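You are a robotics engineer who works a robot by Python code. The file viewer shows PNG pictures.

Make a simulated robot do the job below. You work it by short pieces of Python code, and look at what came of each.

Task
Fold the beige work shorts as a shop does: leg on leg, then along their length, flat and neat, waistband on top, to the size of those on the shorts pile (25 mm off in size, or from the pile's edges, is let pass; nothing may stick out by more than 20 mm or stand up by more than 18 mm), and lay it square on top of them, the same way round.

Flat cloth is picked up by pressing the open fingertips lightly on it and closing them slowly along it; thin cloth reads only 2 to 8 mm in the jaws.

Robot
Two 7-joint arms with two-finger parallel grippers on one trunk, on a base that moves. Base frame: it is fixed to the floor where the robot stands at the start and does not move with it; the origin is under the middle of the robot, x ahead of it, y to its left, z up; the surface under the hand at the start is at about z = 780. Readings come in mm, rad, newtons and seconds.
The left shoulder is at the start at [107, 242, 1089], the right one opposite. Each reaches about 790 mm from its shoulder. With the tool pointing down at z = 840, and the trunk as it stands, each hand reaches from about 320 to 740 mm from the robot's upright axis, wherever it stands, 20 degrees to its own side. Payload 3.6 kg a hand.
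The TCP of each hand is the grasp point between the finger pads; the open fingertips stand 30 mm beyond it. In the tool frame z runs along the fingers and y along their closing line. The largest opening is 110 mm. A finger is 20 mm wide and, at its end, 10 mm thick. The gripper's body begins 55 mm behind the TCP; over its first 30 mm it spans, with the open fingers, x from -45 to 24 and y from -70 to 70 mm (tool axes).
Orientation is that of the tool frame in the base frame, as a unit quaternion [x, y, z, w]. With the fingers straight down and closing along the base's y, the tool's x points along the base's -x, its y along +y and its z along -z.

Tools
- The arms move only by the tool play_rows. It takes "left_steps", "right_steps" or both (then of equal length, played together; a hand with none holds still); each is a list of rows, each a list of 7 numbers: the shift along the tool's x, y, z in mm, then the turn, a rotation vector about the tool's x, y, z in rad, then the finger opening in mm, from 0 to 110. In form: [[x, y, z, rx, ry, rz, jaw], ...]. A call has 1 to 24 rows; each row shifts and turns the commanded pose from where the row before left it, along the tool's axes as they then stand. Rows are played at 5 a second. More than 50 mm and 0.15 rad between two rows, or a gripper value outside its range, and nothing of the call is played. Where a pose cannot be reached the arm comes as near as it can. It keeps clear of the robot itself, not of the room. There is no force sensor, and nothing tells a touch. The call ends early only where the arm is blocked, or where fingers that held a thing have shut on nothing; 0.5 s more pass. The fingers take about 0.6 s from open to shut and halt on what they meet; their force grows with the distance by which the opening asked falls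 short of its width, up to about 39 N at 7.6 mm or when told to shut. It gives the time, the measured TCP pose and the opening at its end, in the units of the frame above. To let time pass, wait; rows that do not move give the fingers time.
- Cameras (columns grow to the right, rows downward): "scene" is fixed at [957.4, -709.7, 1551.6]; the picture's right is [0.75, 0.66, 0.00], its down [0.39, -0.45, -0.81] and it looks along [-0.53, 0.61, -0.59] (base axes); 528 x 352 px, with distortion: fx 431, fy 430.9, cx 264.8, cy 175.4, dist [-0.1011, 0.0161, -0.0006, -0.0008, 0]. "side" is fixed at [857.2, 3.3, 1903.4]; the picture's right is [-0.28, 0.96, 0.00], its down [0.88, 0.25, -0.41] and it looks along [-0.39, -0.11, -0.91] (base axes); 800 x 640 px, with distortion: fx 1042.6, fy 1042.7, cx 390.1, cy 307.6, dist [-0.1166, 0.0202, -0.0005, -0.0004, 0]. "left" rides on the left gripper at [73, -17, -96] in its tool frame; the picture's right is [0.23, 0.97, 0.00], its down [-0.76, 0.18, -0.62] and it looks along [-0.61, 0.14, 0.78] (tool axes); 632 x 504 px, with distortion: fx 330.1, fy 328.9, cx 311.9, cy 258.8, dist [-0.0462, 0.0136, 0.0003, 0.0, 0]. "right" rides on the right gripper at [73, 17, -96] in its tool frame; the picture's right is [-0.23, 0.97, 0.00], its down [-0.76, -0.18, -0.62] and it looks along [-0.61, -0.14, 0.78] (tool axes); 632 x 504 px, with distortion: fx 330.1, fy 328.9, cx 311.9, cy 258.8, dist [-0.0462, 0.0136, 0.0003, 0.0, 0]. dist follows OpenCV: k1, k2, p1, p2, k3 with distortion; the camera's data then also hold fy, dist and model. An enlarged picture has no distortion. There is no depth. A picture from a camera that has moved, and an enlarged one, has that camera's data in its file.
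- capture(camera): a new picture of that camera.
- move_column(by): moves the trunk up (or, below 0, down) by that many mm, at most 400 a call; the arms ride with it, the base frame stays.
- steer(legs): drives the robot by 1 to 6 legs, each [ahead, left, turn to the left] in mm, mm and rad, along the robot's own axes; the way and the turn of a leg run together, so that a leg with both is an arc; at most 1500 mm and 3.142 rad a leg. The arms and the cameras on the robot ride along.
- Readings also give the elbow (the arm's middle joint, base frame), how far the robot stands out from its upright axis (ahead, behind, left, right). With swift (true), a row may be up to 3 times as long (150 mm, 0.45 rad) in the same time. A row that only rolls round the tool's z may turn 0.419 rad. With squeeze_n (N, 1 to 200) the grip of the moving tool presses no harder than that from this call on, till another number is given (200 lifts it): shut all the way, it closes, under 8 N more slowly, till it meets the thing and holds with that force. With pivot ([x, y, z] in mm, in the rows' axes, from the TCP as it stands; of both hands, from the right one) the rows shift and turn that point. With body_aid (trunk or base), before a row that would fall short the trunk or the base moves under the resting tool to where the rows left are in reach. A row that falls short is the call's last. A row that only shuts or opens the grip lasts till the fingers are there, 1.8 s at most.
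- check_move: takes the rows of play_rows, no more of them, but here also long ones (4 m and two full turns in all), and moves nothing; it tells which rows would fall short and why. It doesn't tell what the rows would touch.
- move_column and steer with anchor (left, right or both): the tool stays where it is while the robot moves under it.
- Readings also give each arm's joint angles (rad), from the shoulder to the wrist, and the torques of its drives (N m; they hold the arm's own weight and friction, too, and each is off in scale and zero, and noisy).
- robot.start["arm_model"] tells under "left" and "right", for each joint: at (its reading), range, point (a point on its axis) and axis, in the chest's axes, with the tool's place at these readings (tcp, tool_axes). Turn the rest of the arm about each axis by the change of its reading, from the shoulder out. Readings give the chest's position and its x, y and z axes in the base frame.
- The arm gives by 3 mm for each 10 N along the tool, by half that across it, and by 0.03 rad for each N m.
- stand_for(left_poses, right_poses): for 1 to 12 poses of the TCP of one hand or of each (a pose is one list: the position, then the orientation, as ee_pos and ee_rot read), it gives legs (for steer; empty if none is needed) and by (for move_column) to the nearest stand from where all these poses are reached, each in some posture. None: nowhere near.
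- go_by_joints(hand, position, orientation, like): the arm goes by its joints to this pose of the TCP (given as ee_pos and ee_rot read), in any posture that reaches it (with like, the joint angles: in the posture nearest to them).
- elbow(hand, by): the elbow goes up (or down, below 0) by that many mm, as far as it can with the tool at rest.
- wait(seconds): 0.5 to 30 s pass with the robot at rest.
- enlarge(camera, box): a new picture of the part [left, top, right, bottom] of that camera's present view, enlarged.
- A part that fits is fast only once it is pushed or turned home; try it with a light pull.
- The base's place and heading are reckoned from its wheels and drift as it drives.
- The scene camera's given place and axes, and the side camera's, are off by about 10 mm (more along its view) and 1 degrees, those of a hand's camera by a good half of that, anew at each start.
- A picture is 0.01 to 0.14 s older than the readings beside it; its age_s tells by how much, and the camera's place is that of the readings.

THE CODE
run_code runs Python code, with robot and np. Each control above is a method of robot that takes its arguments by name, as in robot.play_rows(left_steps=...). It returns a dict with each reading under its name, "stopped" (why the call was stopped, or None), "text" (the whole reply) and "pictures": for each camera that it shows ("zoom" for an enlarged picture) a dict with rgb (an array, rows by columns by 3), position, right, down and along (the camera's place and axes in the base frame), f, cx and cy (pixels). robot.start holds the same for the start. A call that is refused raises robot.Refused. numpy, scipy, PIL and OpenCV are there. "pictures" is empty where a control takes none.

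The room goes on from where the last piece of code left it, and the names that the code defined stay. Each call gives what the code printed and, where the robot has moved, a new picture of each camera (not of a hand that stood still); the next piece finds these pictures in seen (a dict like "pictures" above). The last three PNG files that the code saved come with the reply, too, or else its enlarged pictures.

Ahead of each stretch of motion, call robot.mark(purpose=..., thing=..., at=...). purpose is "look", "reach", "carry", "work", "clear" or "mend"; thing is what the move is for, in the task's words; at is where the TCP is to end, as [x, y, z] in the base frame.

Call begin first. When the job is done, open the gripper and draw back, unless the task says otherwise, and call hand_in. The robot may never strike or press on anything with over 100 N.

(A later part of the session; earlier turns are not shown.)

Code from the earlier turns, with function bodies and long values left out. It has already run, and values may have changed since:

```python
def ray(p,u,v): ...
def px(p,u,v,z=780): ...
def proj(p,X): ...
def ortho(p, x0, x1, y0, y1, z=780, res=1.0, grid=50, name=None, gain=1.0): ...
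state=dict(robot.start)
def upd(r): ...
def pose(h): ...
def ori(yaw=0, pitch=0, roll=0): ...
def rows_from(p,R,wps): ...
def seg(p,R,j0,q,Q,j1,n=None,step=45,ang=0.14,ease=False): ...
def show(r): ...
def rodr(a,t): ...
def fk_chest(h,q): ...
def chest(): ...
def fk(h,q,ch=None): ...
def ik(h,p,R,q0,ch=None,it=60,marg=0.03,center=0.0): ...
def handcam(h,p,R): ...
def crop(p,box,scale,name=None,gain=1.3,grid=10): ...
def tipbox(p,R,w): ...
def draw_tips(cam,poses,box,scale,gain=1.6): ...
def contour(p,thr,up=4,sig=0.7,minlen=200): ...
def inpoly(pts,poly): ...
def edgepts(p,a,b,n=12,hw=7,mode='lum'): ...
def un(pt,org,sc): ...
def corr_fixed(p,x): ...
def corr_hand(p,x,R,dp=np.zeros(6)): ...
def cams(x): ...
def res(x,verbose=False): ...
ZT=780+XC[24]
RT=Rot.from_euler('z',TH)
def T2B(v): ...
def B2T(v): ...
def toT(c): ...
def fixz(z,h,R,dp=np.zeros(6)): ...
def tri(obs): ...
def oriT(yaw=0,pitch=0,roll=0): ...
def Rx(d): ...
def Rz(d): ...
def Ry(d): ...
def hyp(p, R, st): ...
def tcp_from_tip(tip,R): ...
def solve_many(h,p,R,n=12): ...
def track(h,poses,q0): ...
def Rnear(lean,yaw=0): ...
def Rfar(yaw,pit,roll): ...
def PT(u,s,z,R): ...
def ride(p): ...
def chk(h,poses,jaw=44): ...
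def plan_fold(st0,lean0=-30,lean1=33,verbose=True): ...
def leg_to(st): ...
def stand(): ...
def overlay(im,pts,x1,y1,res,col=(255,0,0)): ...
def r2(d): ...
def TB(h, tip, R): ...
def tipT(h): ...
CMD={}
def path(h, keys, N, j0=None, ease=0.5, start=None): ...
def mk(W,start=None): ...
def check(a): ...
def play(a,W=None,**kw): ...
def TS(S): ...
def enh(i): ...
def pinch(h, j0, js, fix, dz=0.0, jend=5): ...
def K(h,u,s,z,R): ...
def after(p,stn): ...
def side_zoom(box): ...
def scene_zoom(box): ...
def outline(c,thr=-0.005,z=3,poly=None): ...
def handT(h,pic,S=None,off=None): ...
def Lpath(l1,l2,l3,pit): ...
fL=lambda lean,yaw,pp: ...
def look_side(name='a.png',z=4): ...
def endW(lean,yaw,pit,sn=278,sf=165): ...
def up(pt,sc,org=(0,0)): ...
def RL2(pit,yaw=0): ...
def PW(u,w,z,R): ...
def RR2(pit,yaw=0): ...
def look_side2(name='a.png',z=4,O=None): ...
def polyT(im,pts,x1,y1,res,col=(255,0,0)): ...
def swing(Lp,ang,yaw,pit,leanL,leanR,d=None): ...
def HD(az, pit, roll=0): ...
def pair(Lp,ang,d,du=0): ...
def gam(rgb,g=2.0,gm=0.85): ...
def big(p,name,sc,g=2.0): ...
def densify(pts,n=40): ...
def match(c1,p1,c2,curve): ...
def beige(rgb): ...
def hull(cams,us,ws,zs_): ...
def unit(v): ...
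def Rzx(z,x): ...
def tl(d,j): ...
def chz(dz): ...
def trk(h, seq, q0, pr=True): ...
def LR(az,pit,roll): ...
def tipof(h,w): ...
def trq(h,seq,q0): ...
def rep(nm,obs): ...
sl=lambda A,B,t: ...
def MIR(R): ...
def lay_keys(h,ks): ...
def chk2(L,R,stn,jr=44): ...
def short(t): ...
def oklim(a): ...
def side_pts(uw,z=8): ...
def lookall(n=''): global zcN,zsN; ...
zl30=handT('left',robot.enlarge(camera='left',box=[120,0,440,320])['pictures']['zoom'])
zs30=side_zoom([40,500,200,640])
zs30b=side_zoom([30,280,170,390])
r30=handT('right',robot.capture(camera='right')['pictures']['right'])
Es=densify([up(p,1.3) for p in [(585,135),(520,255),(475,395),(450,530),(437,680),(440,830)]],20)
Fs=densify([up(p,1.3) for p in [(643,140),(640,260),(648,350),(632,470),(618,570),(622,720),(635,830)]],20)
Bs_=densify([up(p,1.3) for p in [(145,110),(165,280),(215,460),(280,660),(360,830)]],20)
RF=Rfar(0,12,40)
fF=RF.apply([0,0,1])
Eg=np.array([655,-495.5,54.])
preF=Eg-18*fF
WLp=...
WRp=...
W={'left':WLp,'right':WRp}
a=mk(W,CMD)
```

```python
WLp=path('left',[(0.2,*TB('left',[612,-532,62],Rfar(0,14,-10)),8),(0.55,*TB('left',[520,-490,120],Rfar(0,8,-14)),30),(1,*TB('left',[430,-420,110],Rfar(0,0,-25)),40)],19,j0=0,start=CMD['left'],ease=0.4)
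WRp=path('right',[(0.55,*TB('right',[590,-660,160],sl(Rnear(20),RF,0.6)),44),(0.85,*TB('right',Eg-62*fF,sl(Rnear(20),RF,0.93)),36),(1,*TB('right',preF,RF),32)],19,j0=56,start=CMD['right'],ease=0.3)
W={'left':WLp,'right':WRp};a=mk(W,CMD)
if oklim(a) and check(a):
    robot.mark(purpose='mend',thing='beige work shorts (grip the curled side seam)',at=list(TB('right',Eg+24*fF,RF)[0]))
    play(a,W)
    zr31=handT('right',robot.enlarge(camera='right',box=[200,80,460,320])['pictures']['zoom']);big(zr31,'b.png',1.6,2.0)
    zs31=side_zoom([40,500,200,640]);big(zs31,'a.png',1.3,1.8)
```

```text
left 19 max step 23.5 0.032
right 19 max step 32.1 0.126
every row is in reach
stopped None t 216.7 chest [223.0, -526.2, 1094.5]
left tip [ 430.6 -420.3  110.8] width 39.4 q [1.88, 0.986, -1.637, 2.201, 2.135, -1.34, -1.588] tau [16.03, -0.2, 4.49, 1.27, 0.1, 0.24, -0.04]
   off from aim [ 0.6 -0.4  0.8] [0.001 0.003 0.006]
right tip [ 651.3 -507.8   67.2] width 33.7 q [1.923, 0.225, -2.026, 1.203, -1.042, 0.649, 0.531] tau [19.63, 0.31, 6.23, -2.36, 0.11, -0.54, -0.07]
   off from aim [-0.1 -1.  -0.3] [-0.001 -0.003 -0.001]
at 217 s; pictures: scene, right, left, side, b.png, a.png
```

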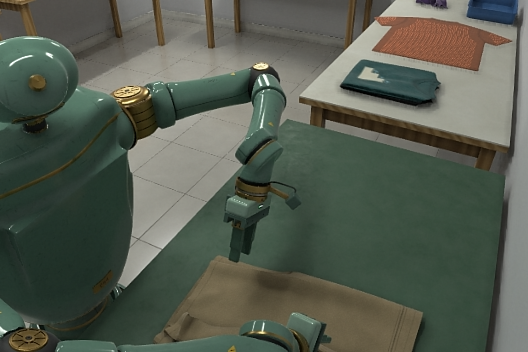

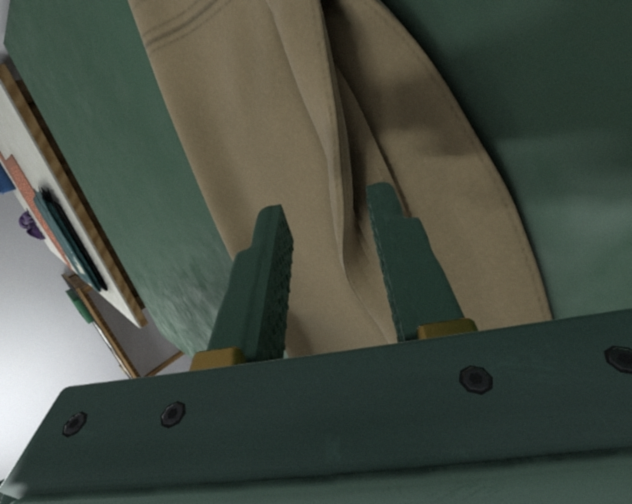

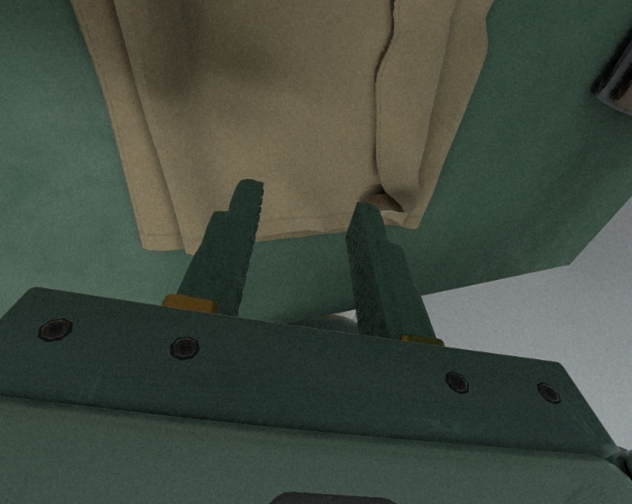

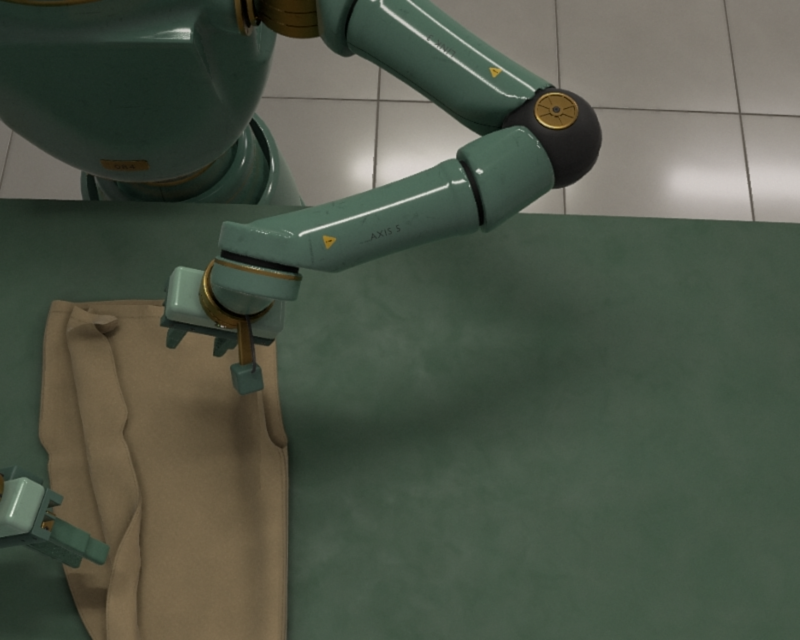

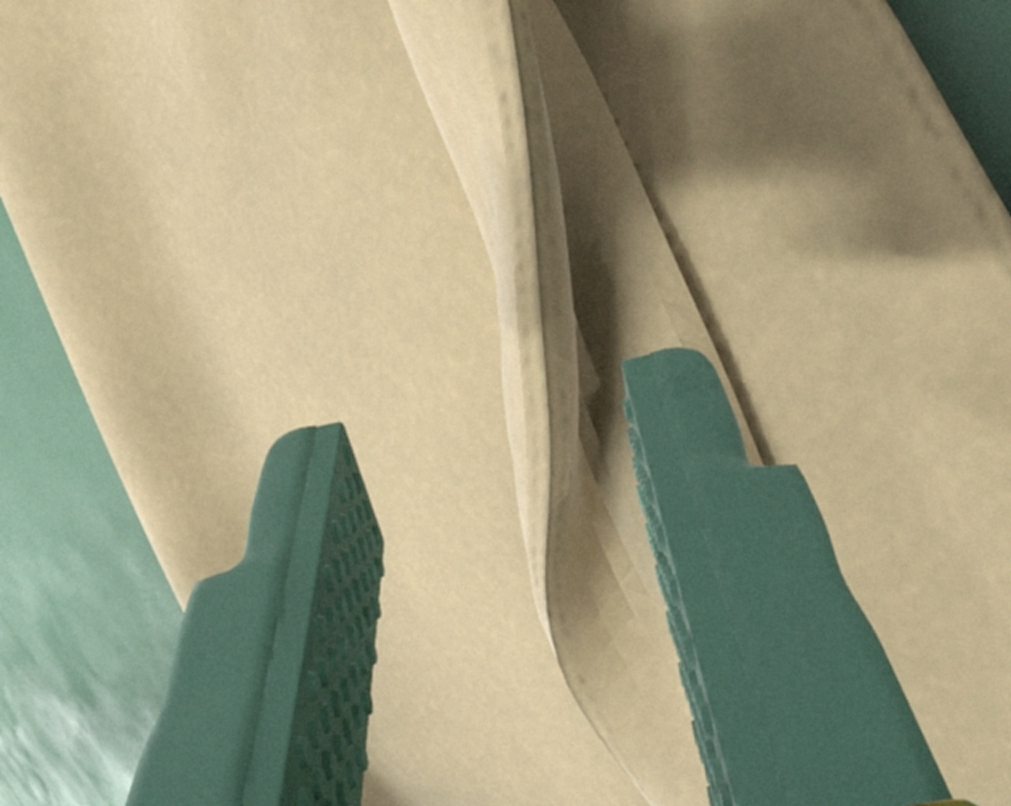

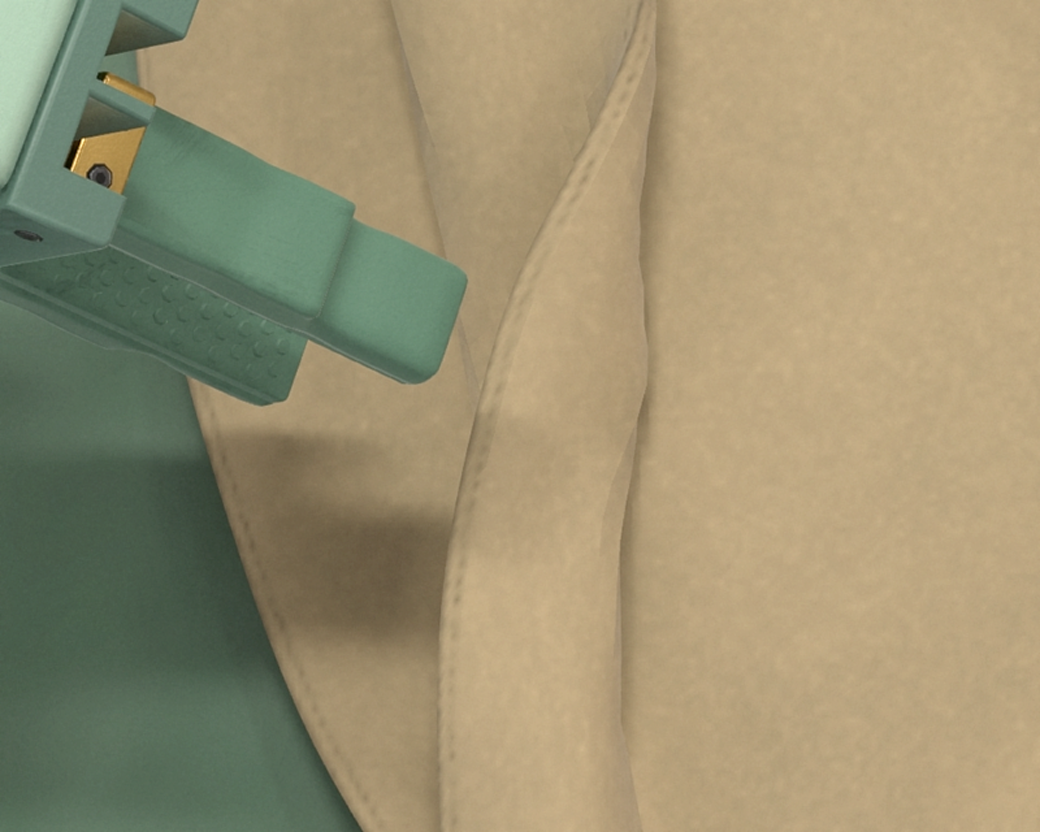

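```python
tp=tipT('right');Rr=RT.inv()*pose('right')[1]
Es=densify([up(p,1.3) for p in [(645,0),(595,130),(520,275),(478,400),(450,530),(440,680),(442,830)]],20)
for p in [(512,20),(530,180),(545,330),(551,470),(548,600)]:
    e,X,q=match(zr31,up(p,1.6),zs31,Es);X=X-[0,0,ZT];print('edge',X.round(),round(e,1),Rr.inv().apply(X-tp).round())
Fs=densify([up(p,1.3) for p in [(656,0),(643,140),(640,260),(648,350),(632,470),(618,570),(622,720),(635,830)]],20)
for p in [(400,20),(455,170),(497,290),(510,440)]:
    e,X,q=match(zr31,up(p,1.6),zs31,Fs);X=X-[0,0,ZT];print('knee',X.round(),round(e,1),Rr.inv().apply(X-tp).round())
Gs=densify([up(p,1.3) for p in [(390,0),(425,140),(450,260),(478,390)]],20)
for p in [(690,300),(725,380),(758,455)]:
    e,X,q=match(zr31,up(p,1.6),zs31,Gs);X=X-[0,0,ZT];print('fold',X.round(),round(e,1),Rr.inv().apply(X-tp).round())
X,e=tri([(zr31,up((624,361),1.6)),(zs31,up((290,398),1.3))]);X=X-[0,0,ZT];print('lower pad corner',X.round(),e,Rr.inv().apply(X-tp).round())
```

```text
edge [ 700. -499.   37.] 1.6 [41. 12. 38.]
edge [ 681. -499.   40.] 0.5 [23. 11. 31.]
edge [ 660. -498.   41.] 0.4 [ 3.  9. 27.]
edge [ 638. -494.   42.] 1.9 [-18.   6.  25.]
edge [ 612. -486.   40.] 1.0 [-45.   1.  26.]
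knee [ 704. -469.   27.] 1.9 [40. -4. 66.]
knee [ 682. -472.   26.] 1.8 [18. -1. 60.]
knee [ 662. -473.   23.] 0.9 [-2.  2. 58.]
knee [ 636. -473.   28.] 1.2 [-26.  -1.  48.]
fold [ 653. -505.   14.] 23.7 [-7. 31. 42.]
fold [ 643. -508.   13.] 1.7 [-17.  35.  39.]
fold [ 630. -513.   13.] 0.2 [-29.  38.  33.]
lower pad corner [ 661. -525.   61.] [np.float64(4.0), np.float64(3.4)] [11. 18. -4.]
at 217 s; pictures: none, as the robot has not moved
```

```python
RF2=Rfar(0,12,48);f2=RF2.apply([0,0,1]);E2=np.array([658,-498.,41.5])+np.array([0,1.5,-2.5])
tg=E2+21*f2
WR=[(*TB('right',E2-14*f2+[0,1,2],Rfar(0,12,44)),28),(*TB('right',E2+2*f2,RF2),22),(*TB('right',E2+14*f2,RF2),20),(*TB('right',tg,RF2),18),(*TB('right',tg,RF2),12),(*TB('right',tg,RF2),0)]
W={'right':WR};a=mk(W,CMD)
if oklim(a) and check(a):
    r=play(a,W)
    if state['right_width']>2:
        W={'right':path('right',[(0.5,*TB('right',[655,-505,62],Rfar(0,12,38)),0),(1,*TB('right',[655,-505,112],Rfar(0,14,26)),0)],8,j0=0,start=CMD['right'],ease=0.6)};a=mk(W,CMD)
        if oklim(a) and check(a): play(a,W)
    lookall();big(robot.capture(camera='left')['pictures']['left'],'b.png',1.6,2.0)
```

```text
right 6 max step 19.1 0.07
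every row is in reach
stopped None t 223.2 chest [222.9, -526.1, 1094.5]
right tip [ 661.9 -482.6   25.1] width 2.9 q [1.703, 0.182, -1.874, 1.026, -0.977, 0.62, 0.316] tau [19.5, -0.56, 5.61, -1.25, 0.26, -0.4, -0.05]
   off from aim [-0.5 -1.3 -0.1] [-0.004 -0.004  0.002]
right 8 max step 16.3 0.067
every row is in reach
stopped None t 225.2 chest [223.0, -526.2, 1094.5]
right tip [ 654.7 -506.5  111.8] width 2.9 q [2.128, 0.075, -2.155, 1.15, -1.127, 0.848, 0.653] tau [19.6, 0.98, 5.21, -4.57, 0.02, -0.6, -0.11]
   off from aim [-0.2 -1.4 -0.2] [-0.003  0.002 -0.   ]
at 225 s; pictures: scene, right, side, a.png, c.png, b.png
```

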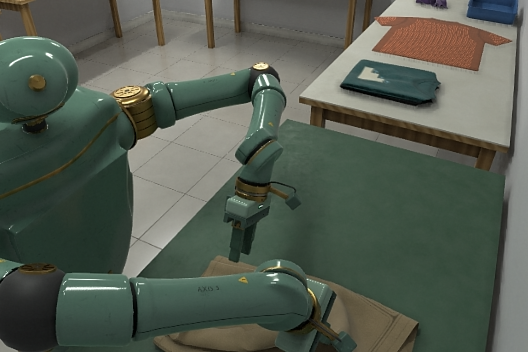

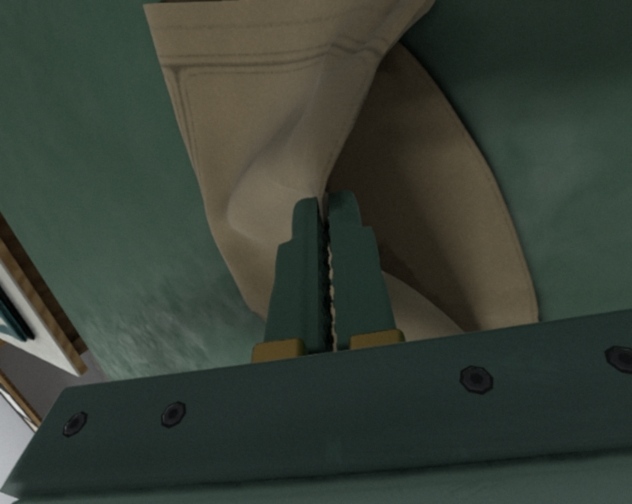

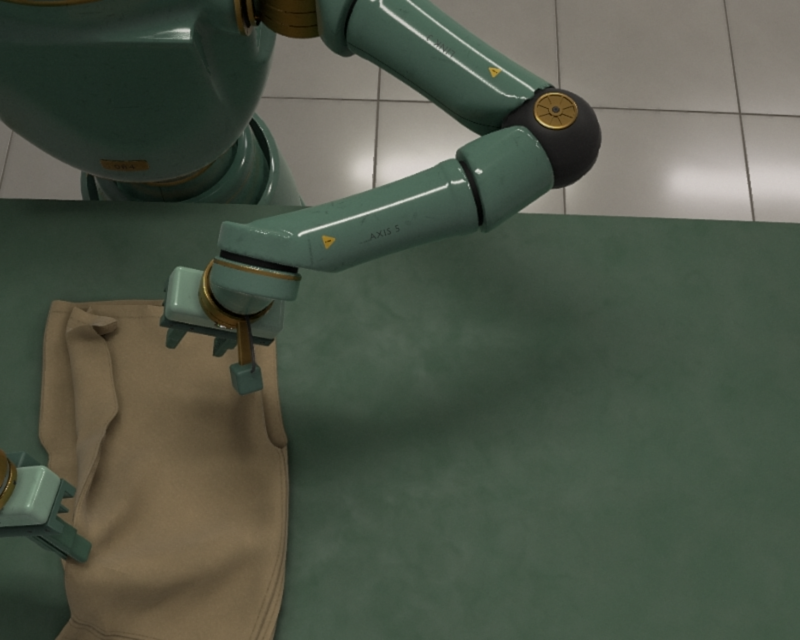

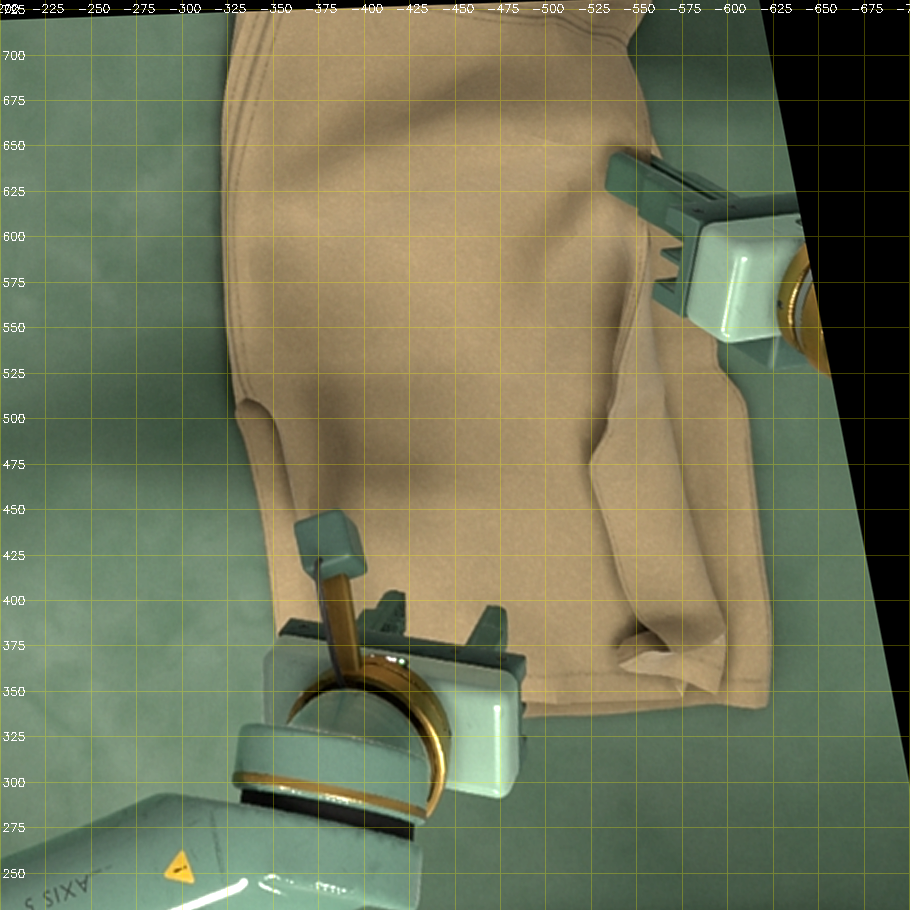

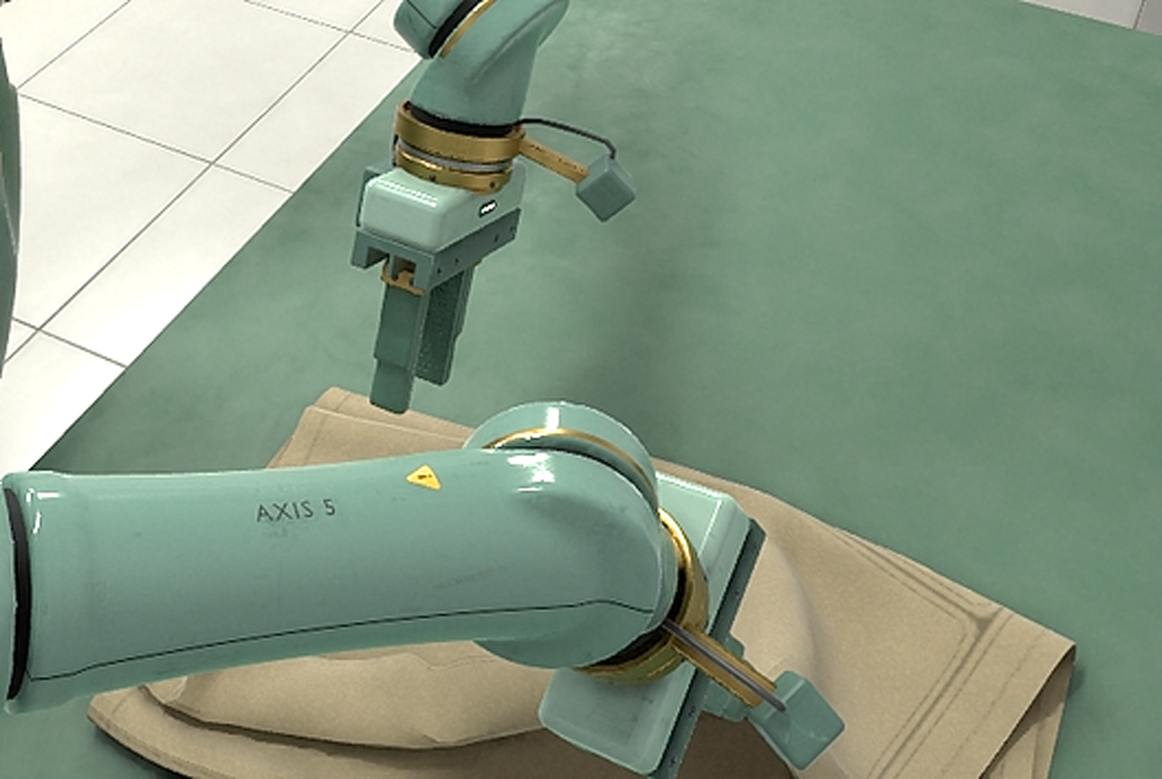

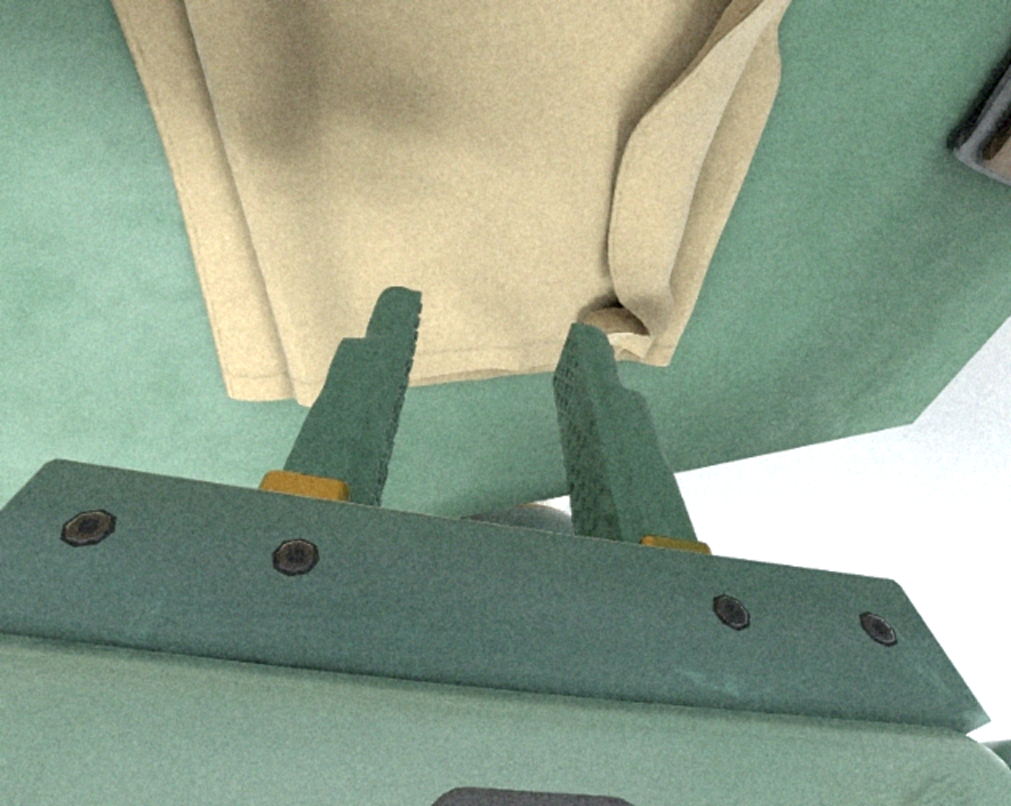

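```python
zl32=handT('left',robot.enlarge(camera='left',box=[330,0,530,240])['pictures']['zoom']);big(zl32,'a.png',1.5,2.2)
zs32=side_zoom([30,290,170,520]);big(zs32,'b.png',1.4,1.8)
print(zl32['rgb'].shape,zs32['rgb'].shape)
```

```text
(504, 632, 3) (640, 800, 3)
at 225 s; pictures: a.png, b.png
```

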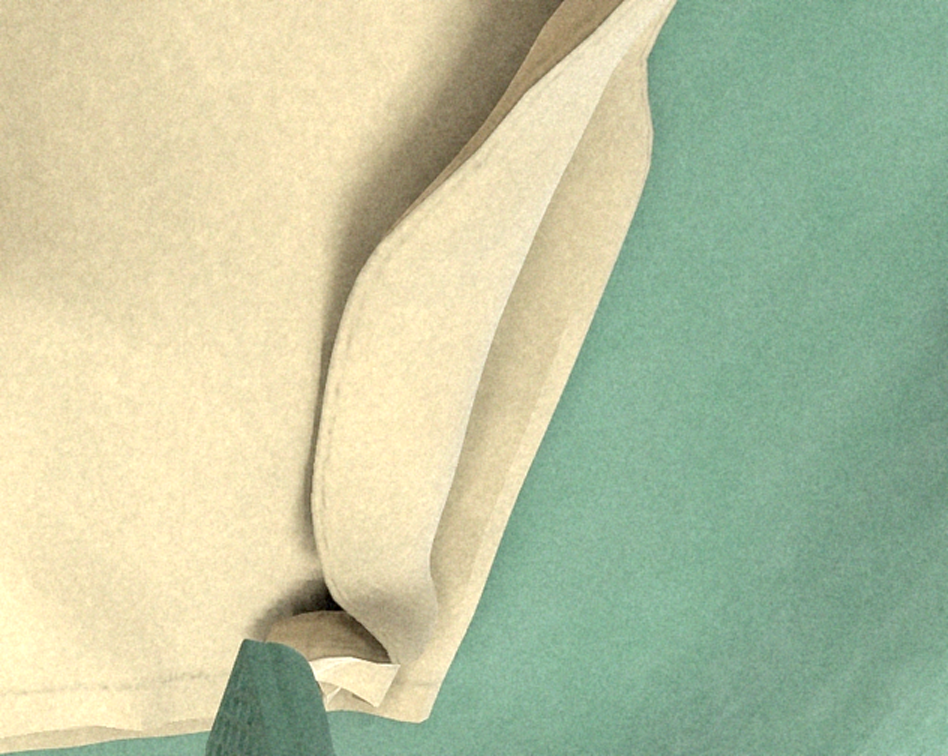

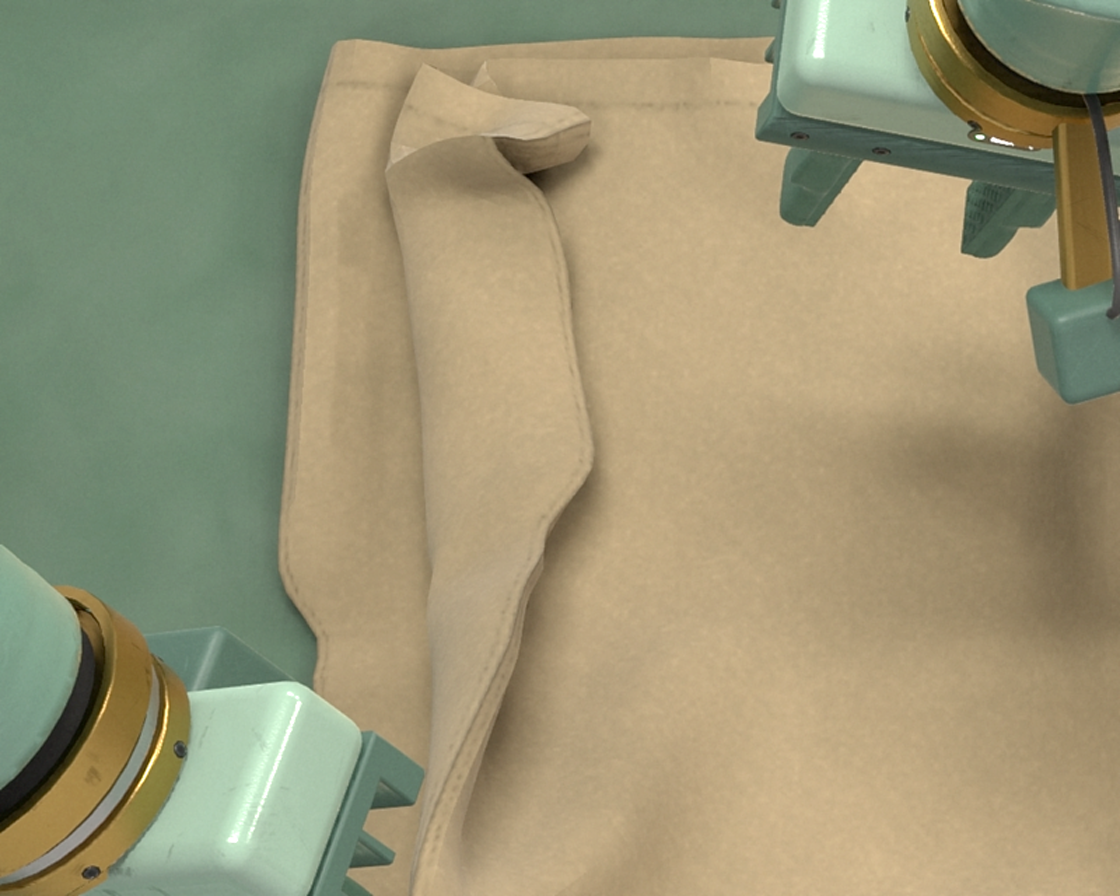

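```python
Es=densify([up(p,1.4) for p in [(497,140),(515,170),(545,200),(565,260),(578,360),(594,462),(560,510),(540,555),(515,625),(490,695),(450,780),(420,870)]],20)
for p in [(385,655),(345,610),(322,565),(311,490),(325,375),(350,290),(385,240),(470,160),(525,95),(600,25)]:
    e,X,q=match(zl32,up(p,1.5),zs32,Es);X=X-[0,0,ZT];print('edge',X.round(),round(e,1),(q*1.4).round())
Fs=densify([up(p,1.4) for p in [(386,172),(400,260),(418,380),(425,500),(430,600),(430,760)]],20)
for p in [(432,560),(460,440),(495,330),(545,200),(600,90)]:
    e,X,q=match(zl32,up(p,1.5),zs32,Fs);X=X-[0,0,ZT];print('fold',X.round(),round(e,1))
X,e=tri([(zl32,up((425,720),1.5)),(zs32,up((335,42),1.4))]);print('B corner',(X-[0,0,ZT]).round(),e)
X,e=tri([(zl32,up((653,140),1.5)),(zs32,up((282,575),1.4))]);print('B notch',(X-[0,0,ZT]).round(),e)
```

```text
edge [ 385. -557.   38.] 3.5 [497. 140.]
edge [ 385. -558.   16.] 0.1 [514. 168.]
edge [ 397. -547.   11.] 0.6 [549. 212.]
edge [ 415. -541.    2.] 0.7 [567. 280.]
edge [ 446. -533.   -0.] 1.6 [581. 380.]
edge [ 467. -525.    7.] 1.2 [591. 441.]
edge [ 480. -522.   17.] 0.2 [587. 471.]
edge [ 498. -525.   30.] 0.2 [556. 519.]
edge [ 510. -526.   37.] 0.3 [541. 553.]
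edge [ 522. -523.   50.] 0.5 [531. 579.]
fold [ 396. -596.    4.] 1.3
fold [ 434. -584.    5.] 0.1
fold [ 464. -575.    8.] 2.2
fold [ 494. -568.   13.] 1.1
fold [ 516. -561.   21.] 1.0
B corner [ 342. -619.   14.] [np.float64(4.6), np.float64(5.6)]
B notch [ 510. -611.   -1.] [np.float64(5.1), np.float64(4.3)]
at 225 s; pictures: none, as the robot has not moved
```

```python
RS=Rz(8)*Rfar(0,0,-52);fS=RS.apply([0,0,1]);Ee=np.array([510,-525.,39.])
preS=Ee-20*fS
W={'left':path('left',[(0.55,*TB('left',[480,-455,82],sl(Rfar(0,0,-25),RS,0.7)),34),(1,*TB('left',preS,RS),28)],8,j0=40,start=CMD['left'],ease=0.6)}
a=mk(W,CMD)
if oklim(a) and check(a):
    robot.mark(purpose='mend',thing='beige work shorts (smooth the side seam to the hem)',at=list(TB('left',[365,-574,19],RS)[0]))
    play(a,W)
    zl33=handT('left',robot.enlarge(camera='left',box=[190,80,450,340])['pictures']['zoom']);big(zl33,'a.png',1.6,2.2)
    zs33=side_zoom([30,340,210,520]);big(zs33,'b.png',1.3,1.8)
```

```text
left 8 max step 22.1 0.098
every row is in reach
stopped None t 227.3 chest [222.5, -526.3, 1094.8]
left tip [ 507.9 -510.    51.6] width 28.4 q [1.471, 0.831, -1.527, 1.897, 1.957, -0.735, -2.007] tau [17.19, 2.14, 4.93, 2.7, 0.1, 0.67, -0.11]
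   off from aim [ 0.1 -0.7  0.3] [0.003 0.    0.002]
at 228 s; pictures: scene, left, side, a.png, b.png
```

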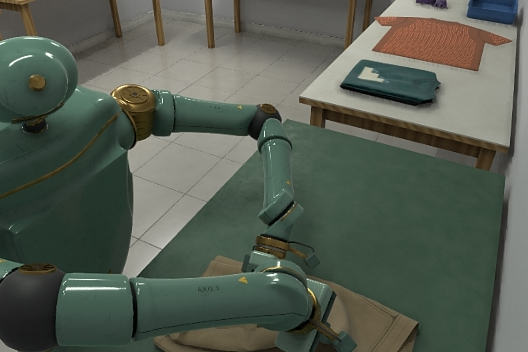

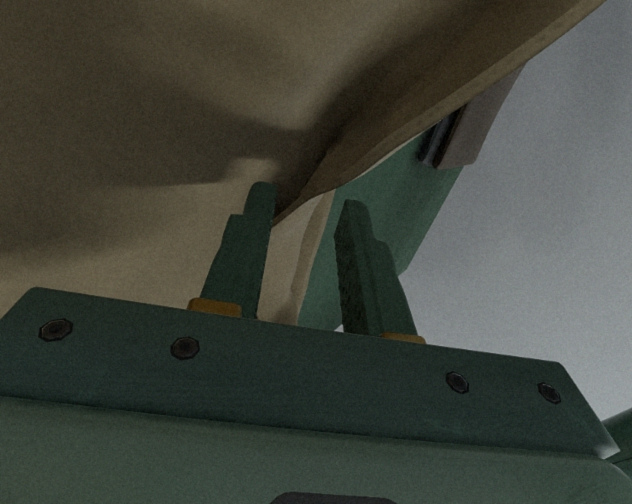

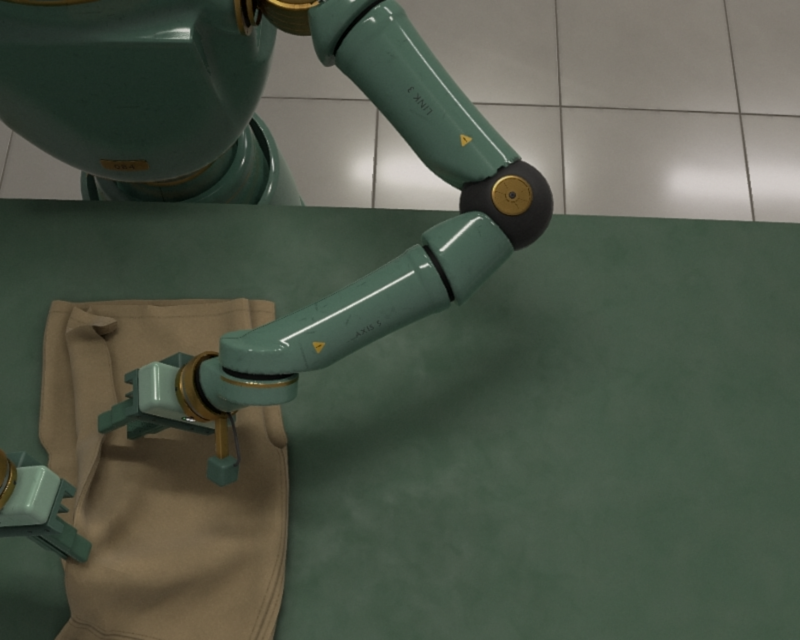

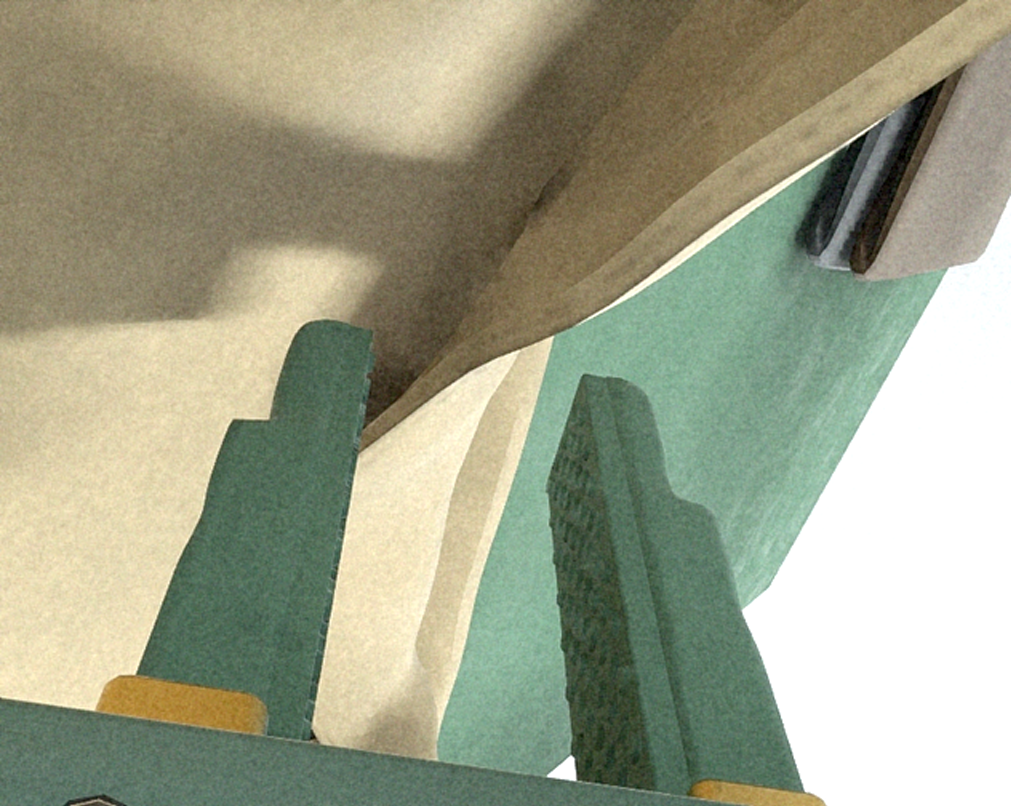

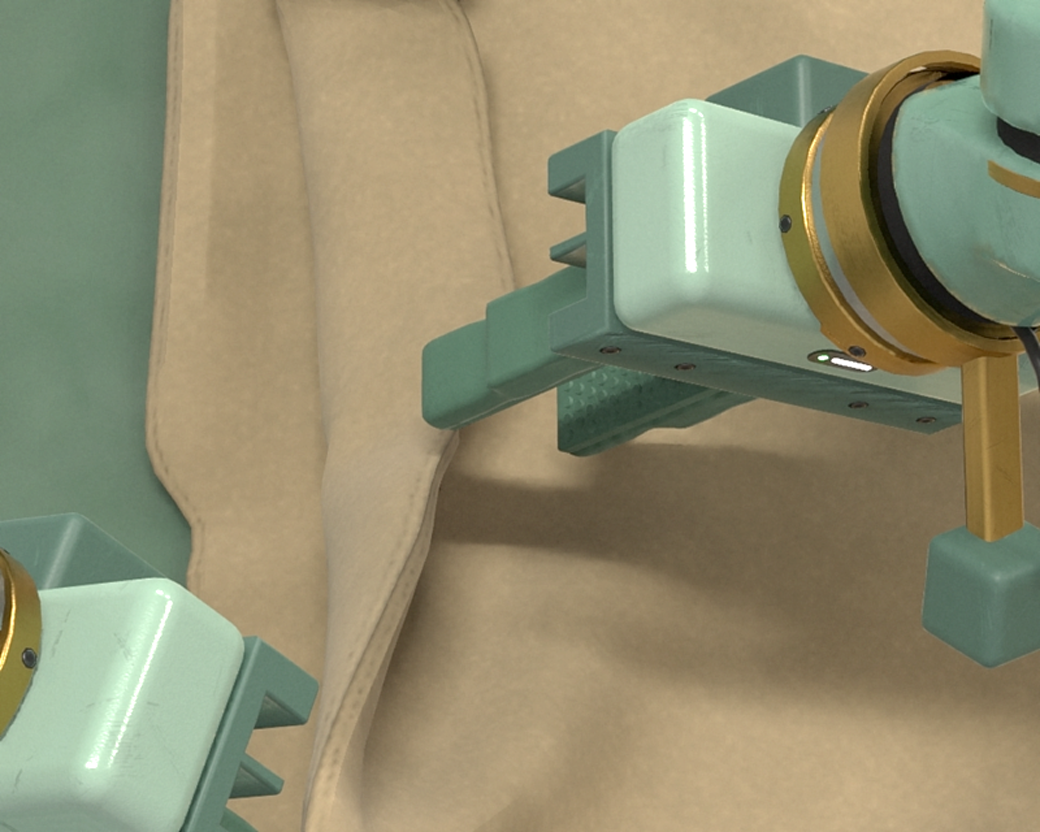

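```python
tp=tipT('left');Rl=RT.inv()*pose('left')[1]
Es=densify([up(p,1.4) for p in [(565,260),(578,360),(594,462),(560,510),(540,555),(515,625),(490,695),(450,780),(420,870)]],20)
for p in [(365,440),(420,392),(470,362),(560,320),(660,255),(760,175),(900,85)]:
    e,X,q=match(zl33,up(p,1.6),zs32,Es);X=X-[0,0,ZT];print('edge',X.round(),round(e,1),Rl.inv().apply(X-tp).round())
X,e=tri([(zl33,up((372,331),1.6)),(zs33,up((558,447),1.3))]);X=X-[0,0,ZT];print('lower pad far corner',X.round(),e,Rl.inv().apply(X-tp).round())
```

```text
edge [ 486. -521.   26.] 1.1 [-23. -15.  22.]
edge [ 499. -524.   32.] 0.9 [-11.  -8.  22.]
edge [ 508. -524.   39.] 0.6 [-2. -1. 19.]
edge [ 522. -522.   52.] 0.3 [12.  9. 11.]
edge [ 537. -522.   63.] 1.4 [27. 19.  5.]
edge [ 551. -521.   72.] 1.7 [41. 26.  1.]
edge [ 565. -520.   83.] 1.1 [55. 36. -5.]
lower pad far corner [ 514. -501.   36.] [np.float64(0.7), np.float64(0.5)] [  8. -17.   3.]
at 228 s; pictures: none, as the robot has not moved
```

```python
RS2=Rz(12)*Rfar(0,0,-52)
WL=[(*TB('left',p,R),j) for p,R,j in [([512,-515,48],RS,29),([513,-525,42],RS,28),([512,-537,34],RS,24),([507,-546,29],RS,18),([497,-550,25.5],RS,14),([483,-552,24],RS2,12),([467,-555,23],RS2,12),([450,-559,23],RS2,12),([433,-563,23],RS2,12),([417,-567,23],RS2,12),([403,-570,23],RS2,12),([391,-572,23],RS2,12),([382,-573,23],RS2,12)]]
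W={'left':WL};a=mk(W,CMD)
if oklim(a) and check(a):
    play(a,W)
    zl34=handT('left',robot.enlarge(camera='left',box=[190,80,450,340])['pictures']['zoom']);big(zl34,'a.png',1.6,2.2)
    zs34=side_zoom([20,270,200,450]);big(zs34,'b.png',1.3,1.8)
    zc34=scene_zoom([140,280,250,352]);big(zc34,'c.png',2.0,1.6)
```

```text
left 13 max step 17.5 0.07
every row is in reach
stopped None t 231.3 chest [222.9, -526.0, 1094.3]
left tip [ 382.7 -573.6   23.2] width 12.2 q [1.25, 0.768, -1.562, 2.311, 0.986, -0.784, -1.077] tau [14.04, 0.9, 3.7, 4.16, -0.1, 0.51, -0.02]
   off from aim [ 0.6 -0.6  0.2] [-0.    -0.     0.003]
at 231 s; pictures: scene, left, side, a.png, b.png, c.png
```

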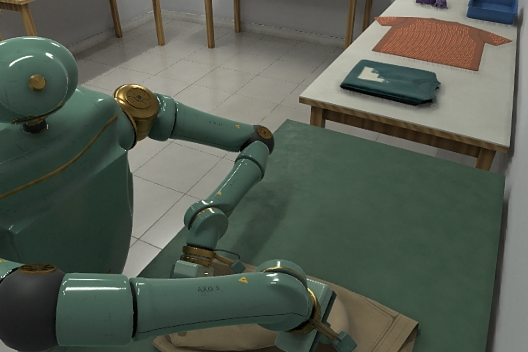

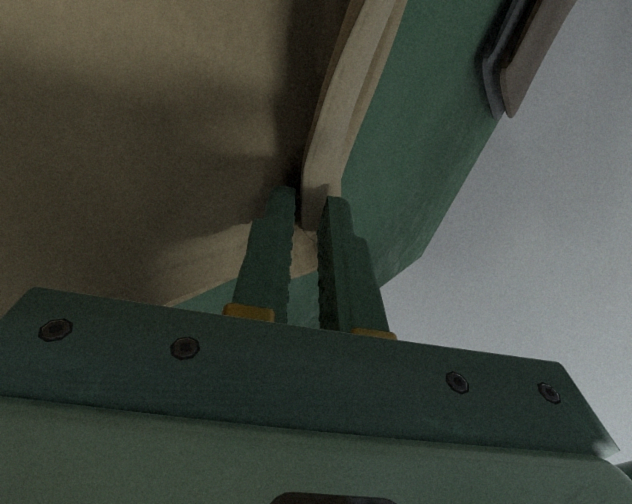

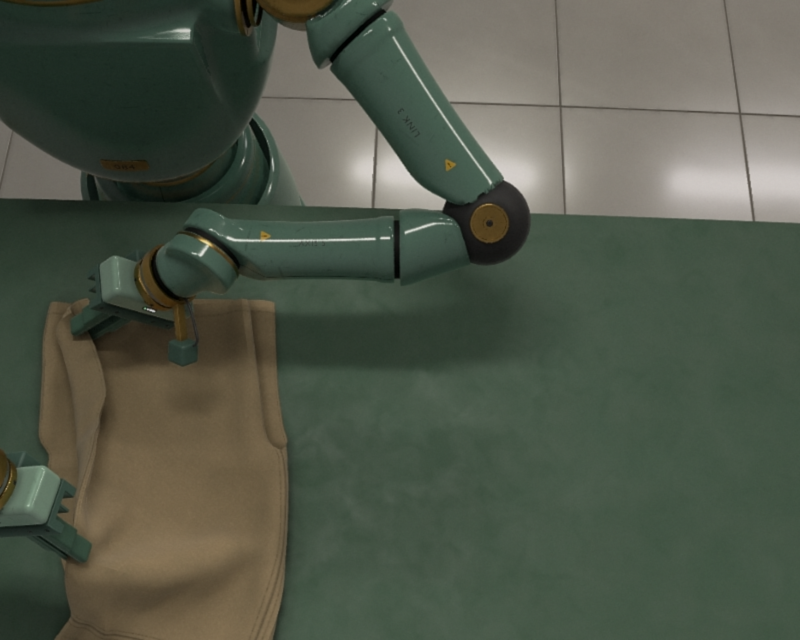

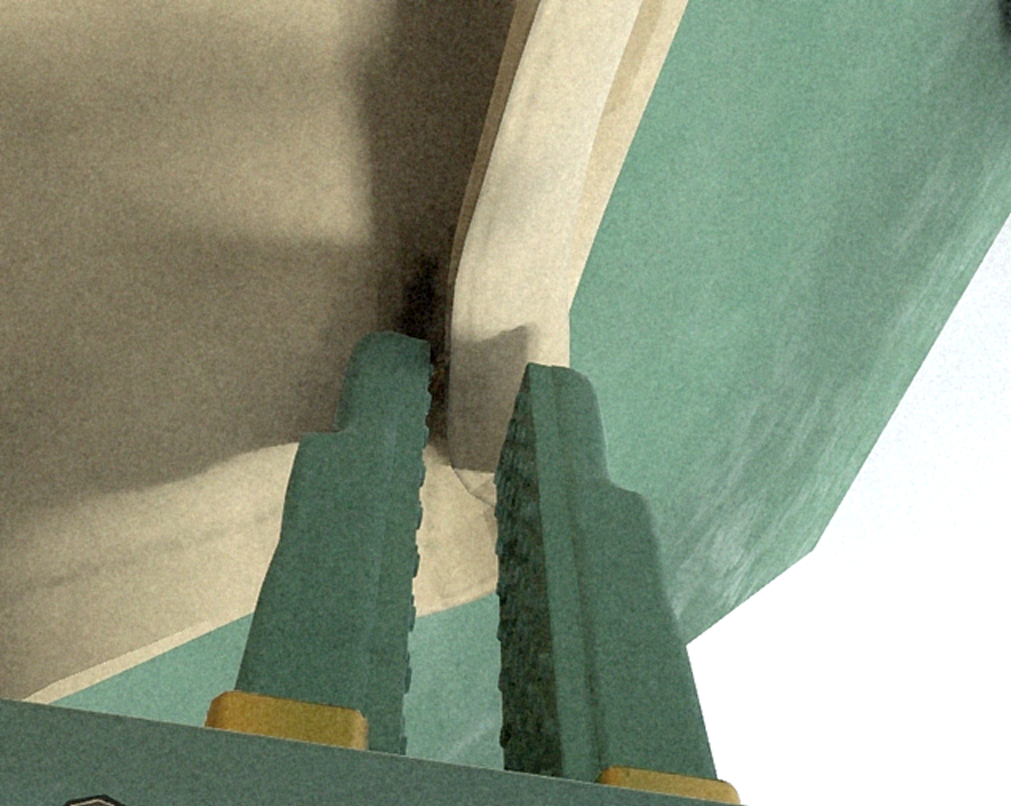

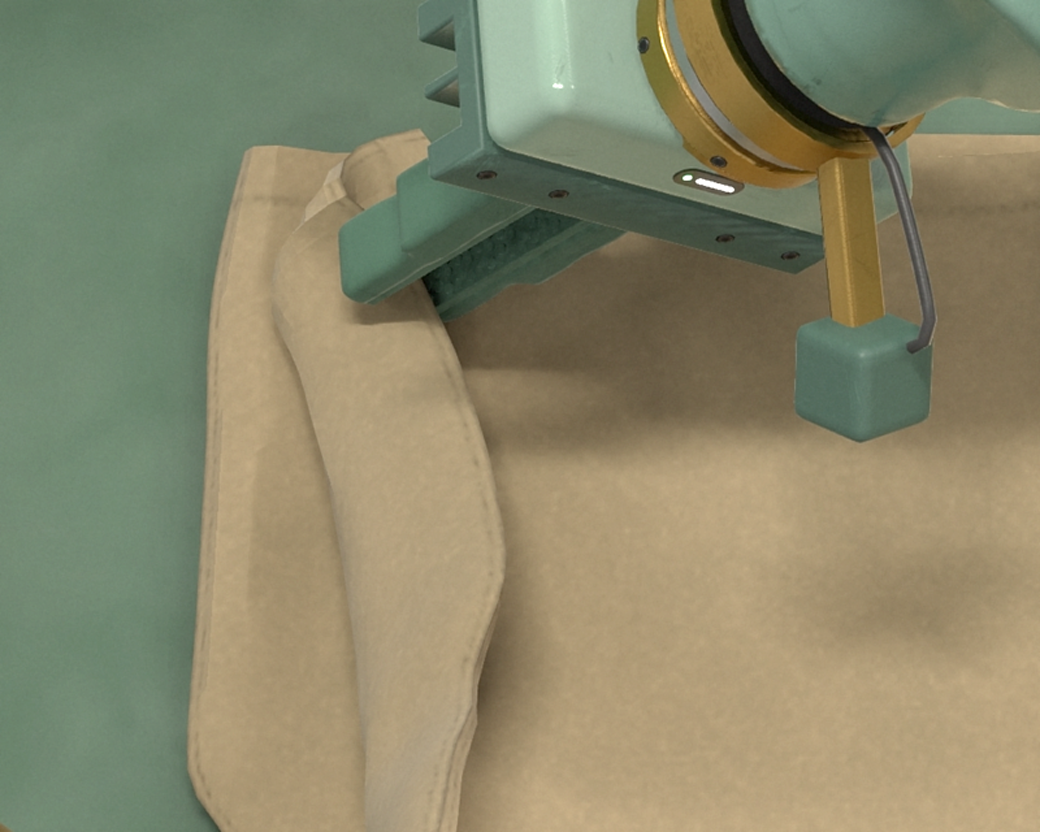

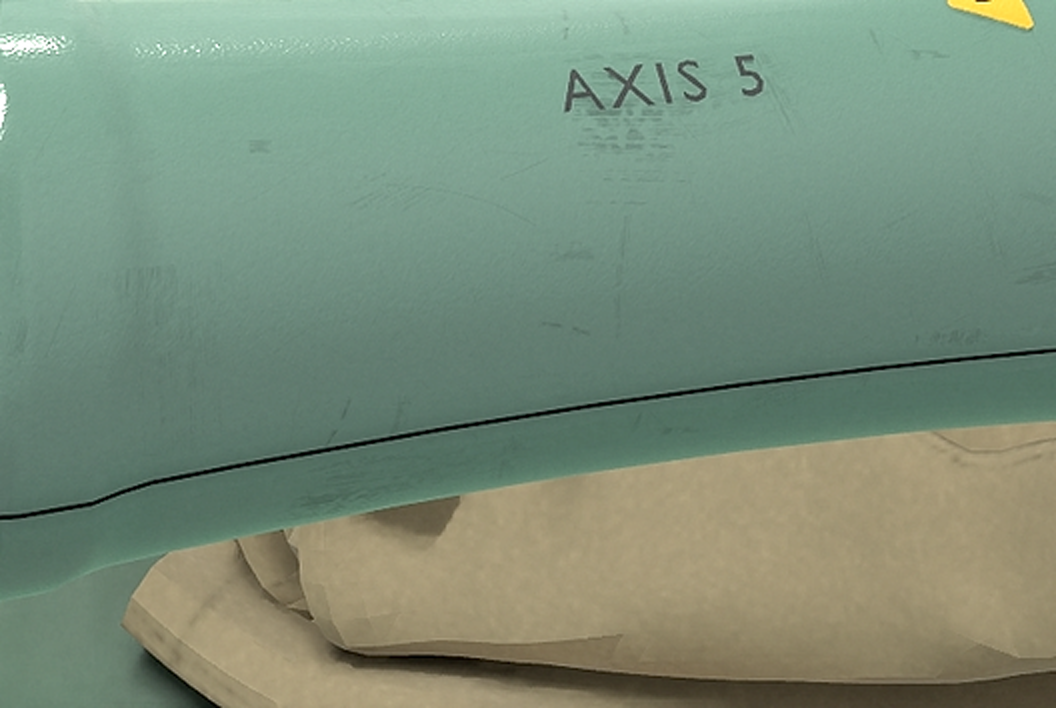

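```python
WL=[(*TB('left',p,RS2),12) for p in [[379,-578,23.5],[373,-581,23.5],[366,-583,23.5],[360,-584,23.5]]]
W={'left':WL};a=mk(W,CMD)
if oklim(a) and check(a):
    play(a,W)
    zl34=handT('left',robot.enlarge(camera='left',box=[230,130,410,310])['pictures']['zoom']);big(zl34,'a.png',1.6,2.4)
    zs34=side_zoom([20,270,160,380]);big(zs34,'b.png',1.3,1.8)
    zc34=scene_zoom([140,300,220,352]);big(zc34,'c.png',2.0,1.6)
```

```text
left 4 max step 7.3 0.0
every row is in reach
stopped None t 232.8 chest [223.0, -526.1, 1094.3]
left tip [ 359.8 -584.7   23.8] width 12.2 q [1.196, 0.733, -1.55, 2.365, 0.904, -0.873, -0.97] tau [12.72, 0.96, 3.46, 4.05, -0.14, 0.56, -0.12]
   off from aim [-0.2 -0.8  0.3] [-0.    -0.     0.003]
at 233 s; pictures: scene, left, side, a.png, b.png, c.png
```

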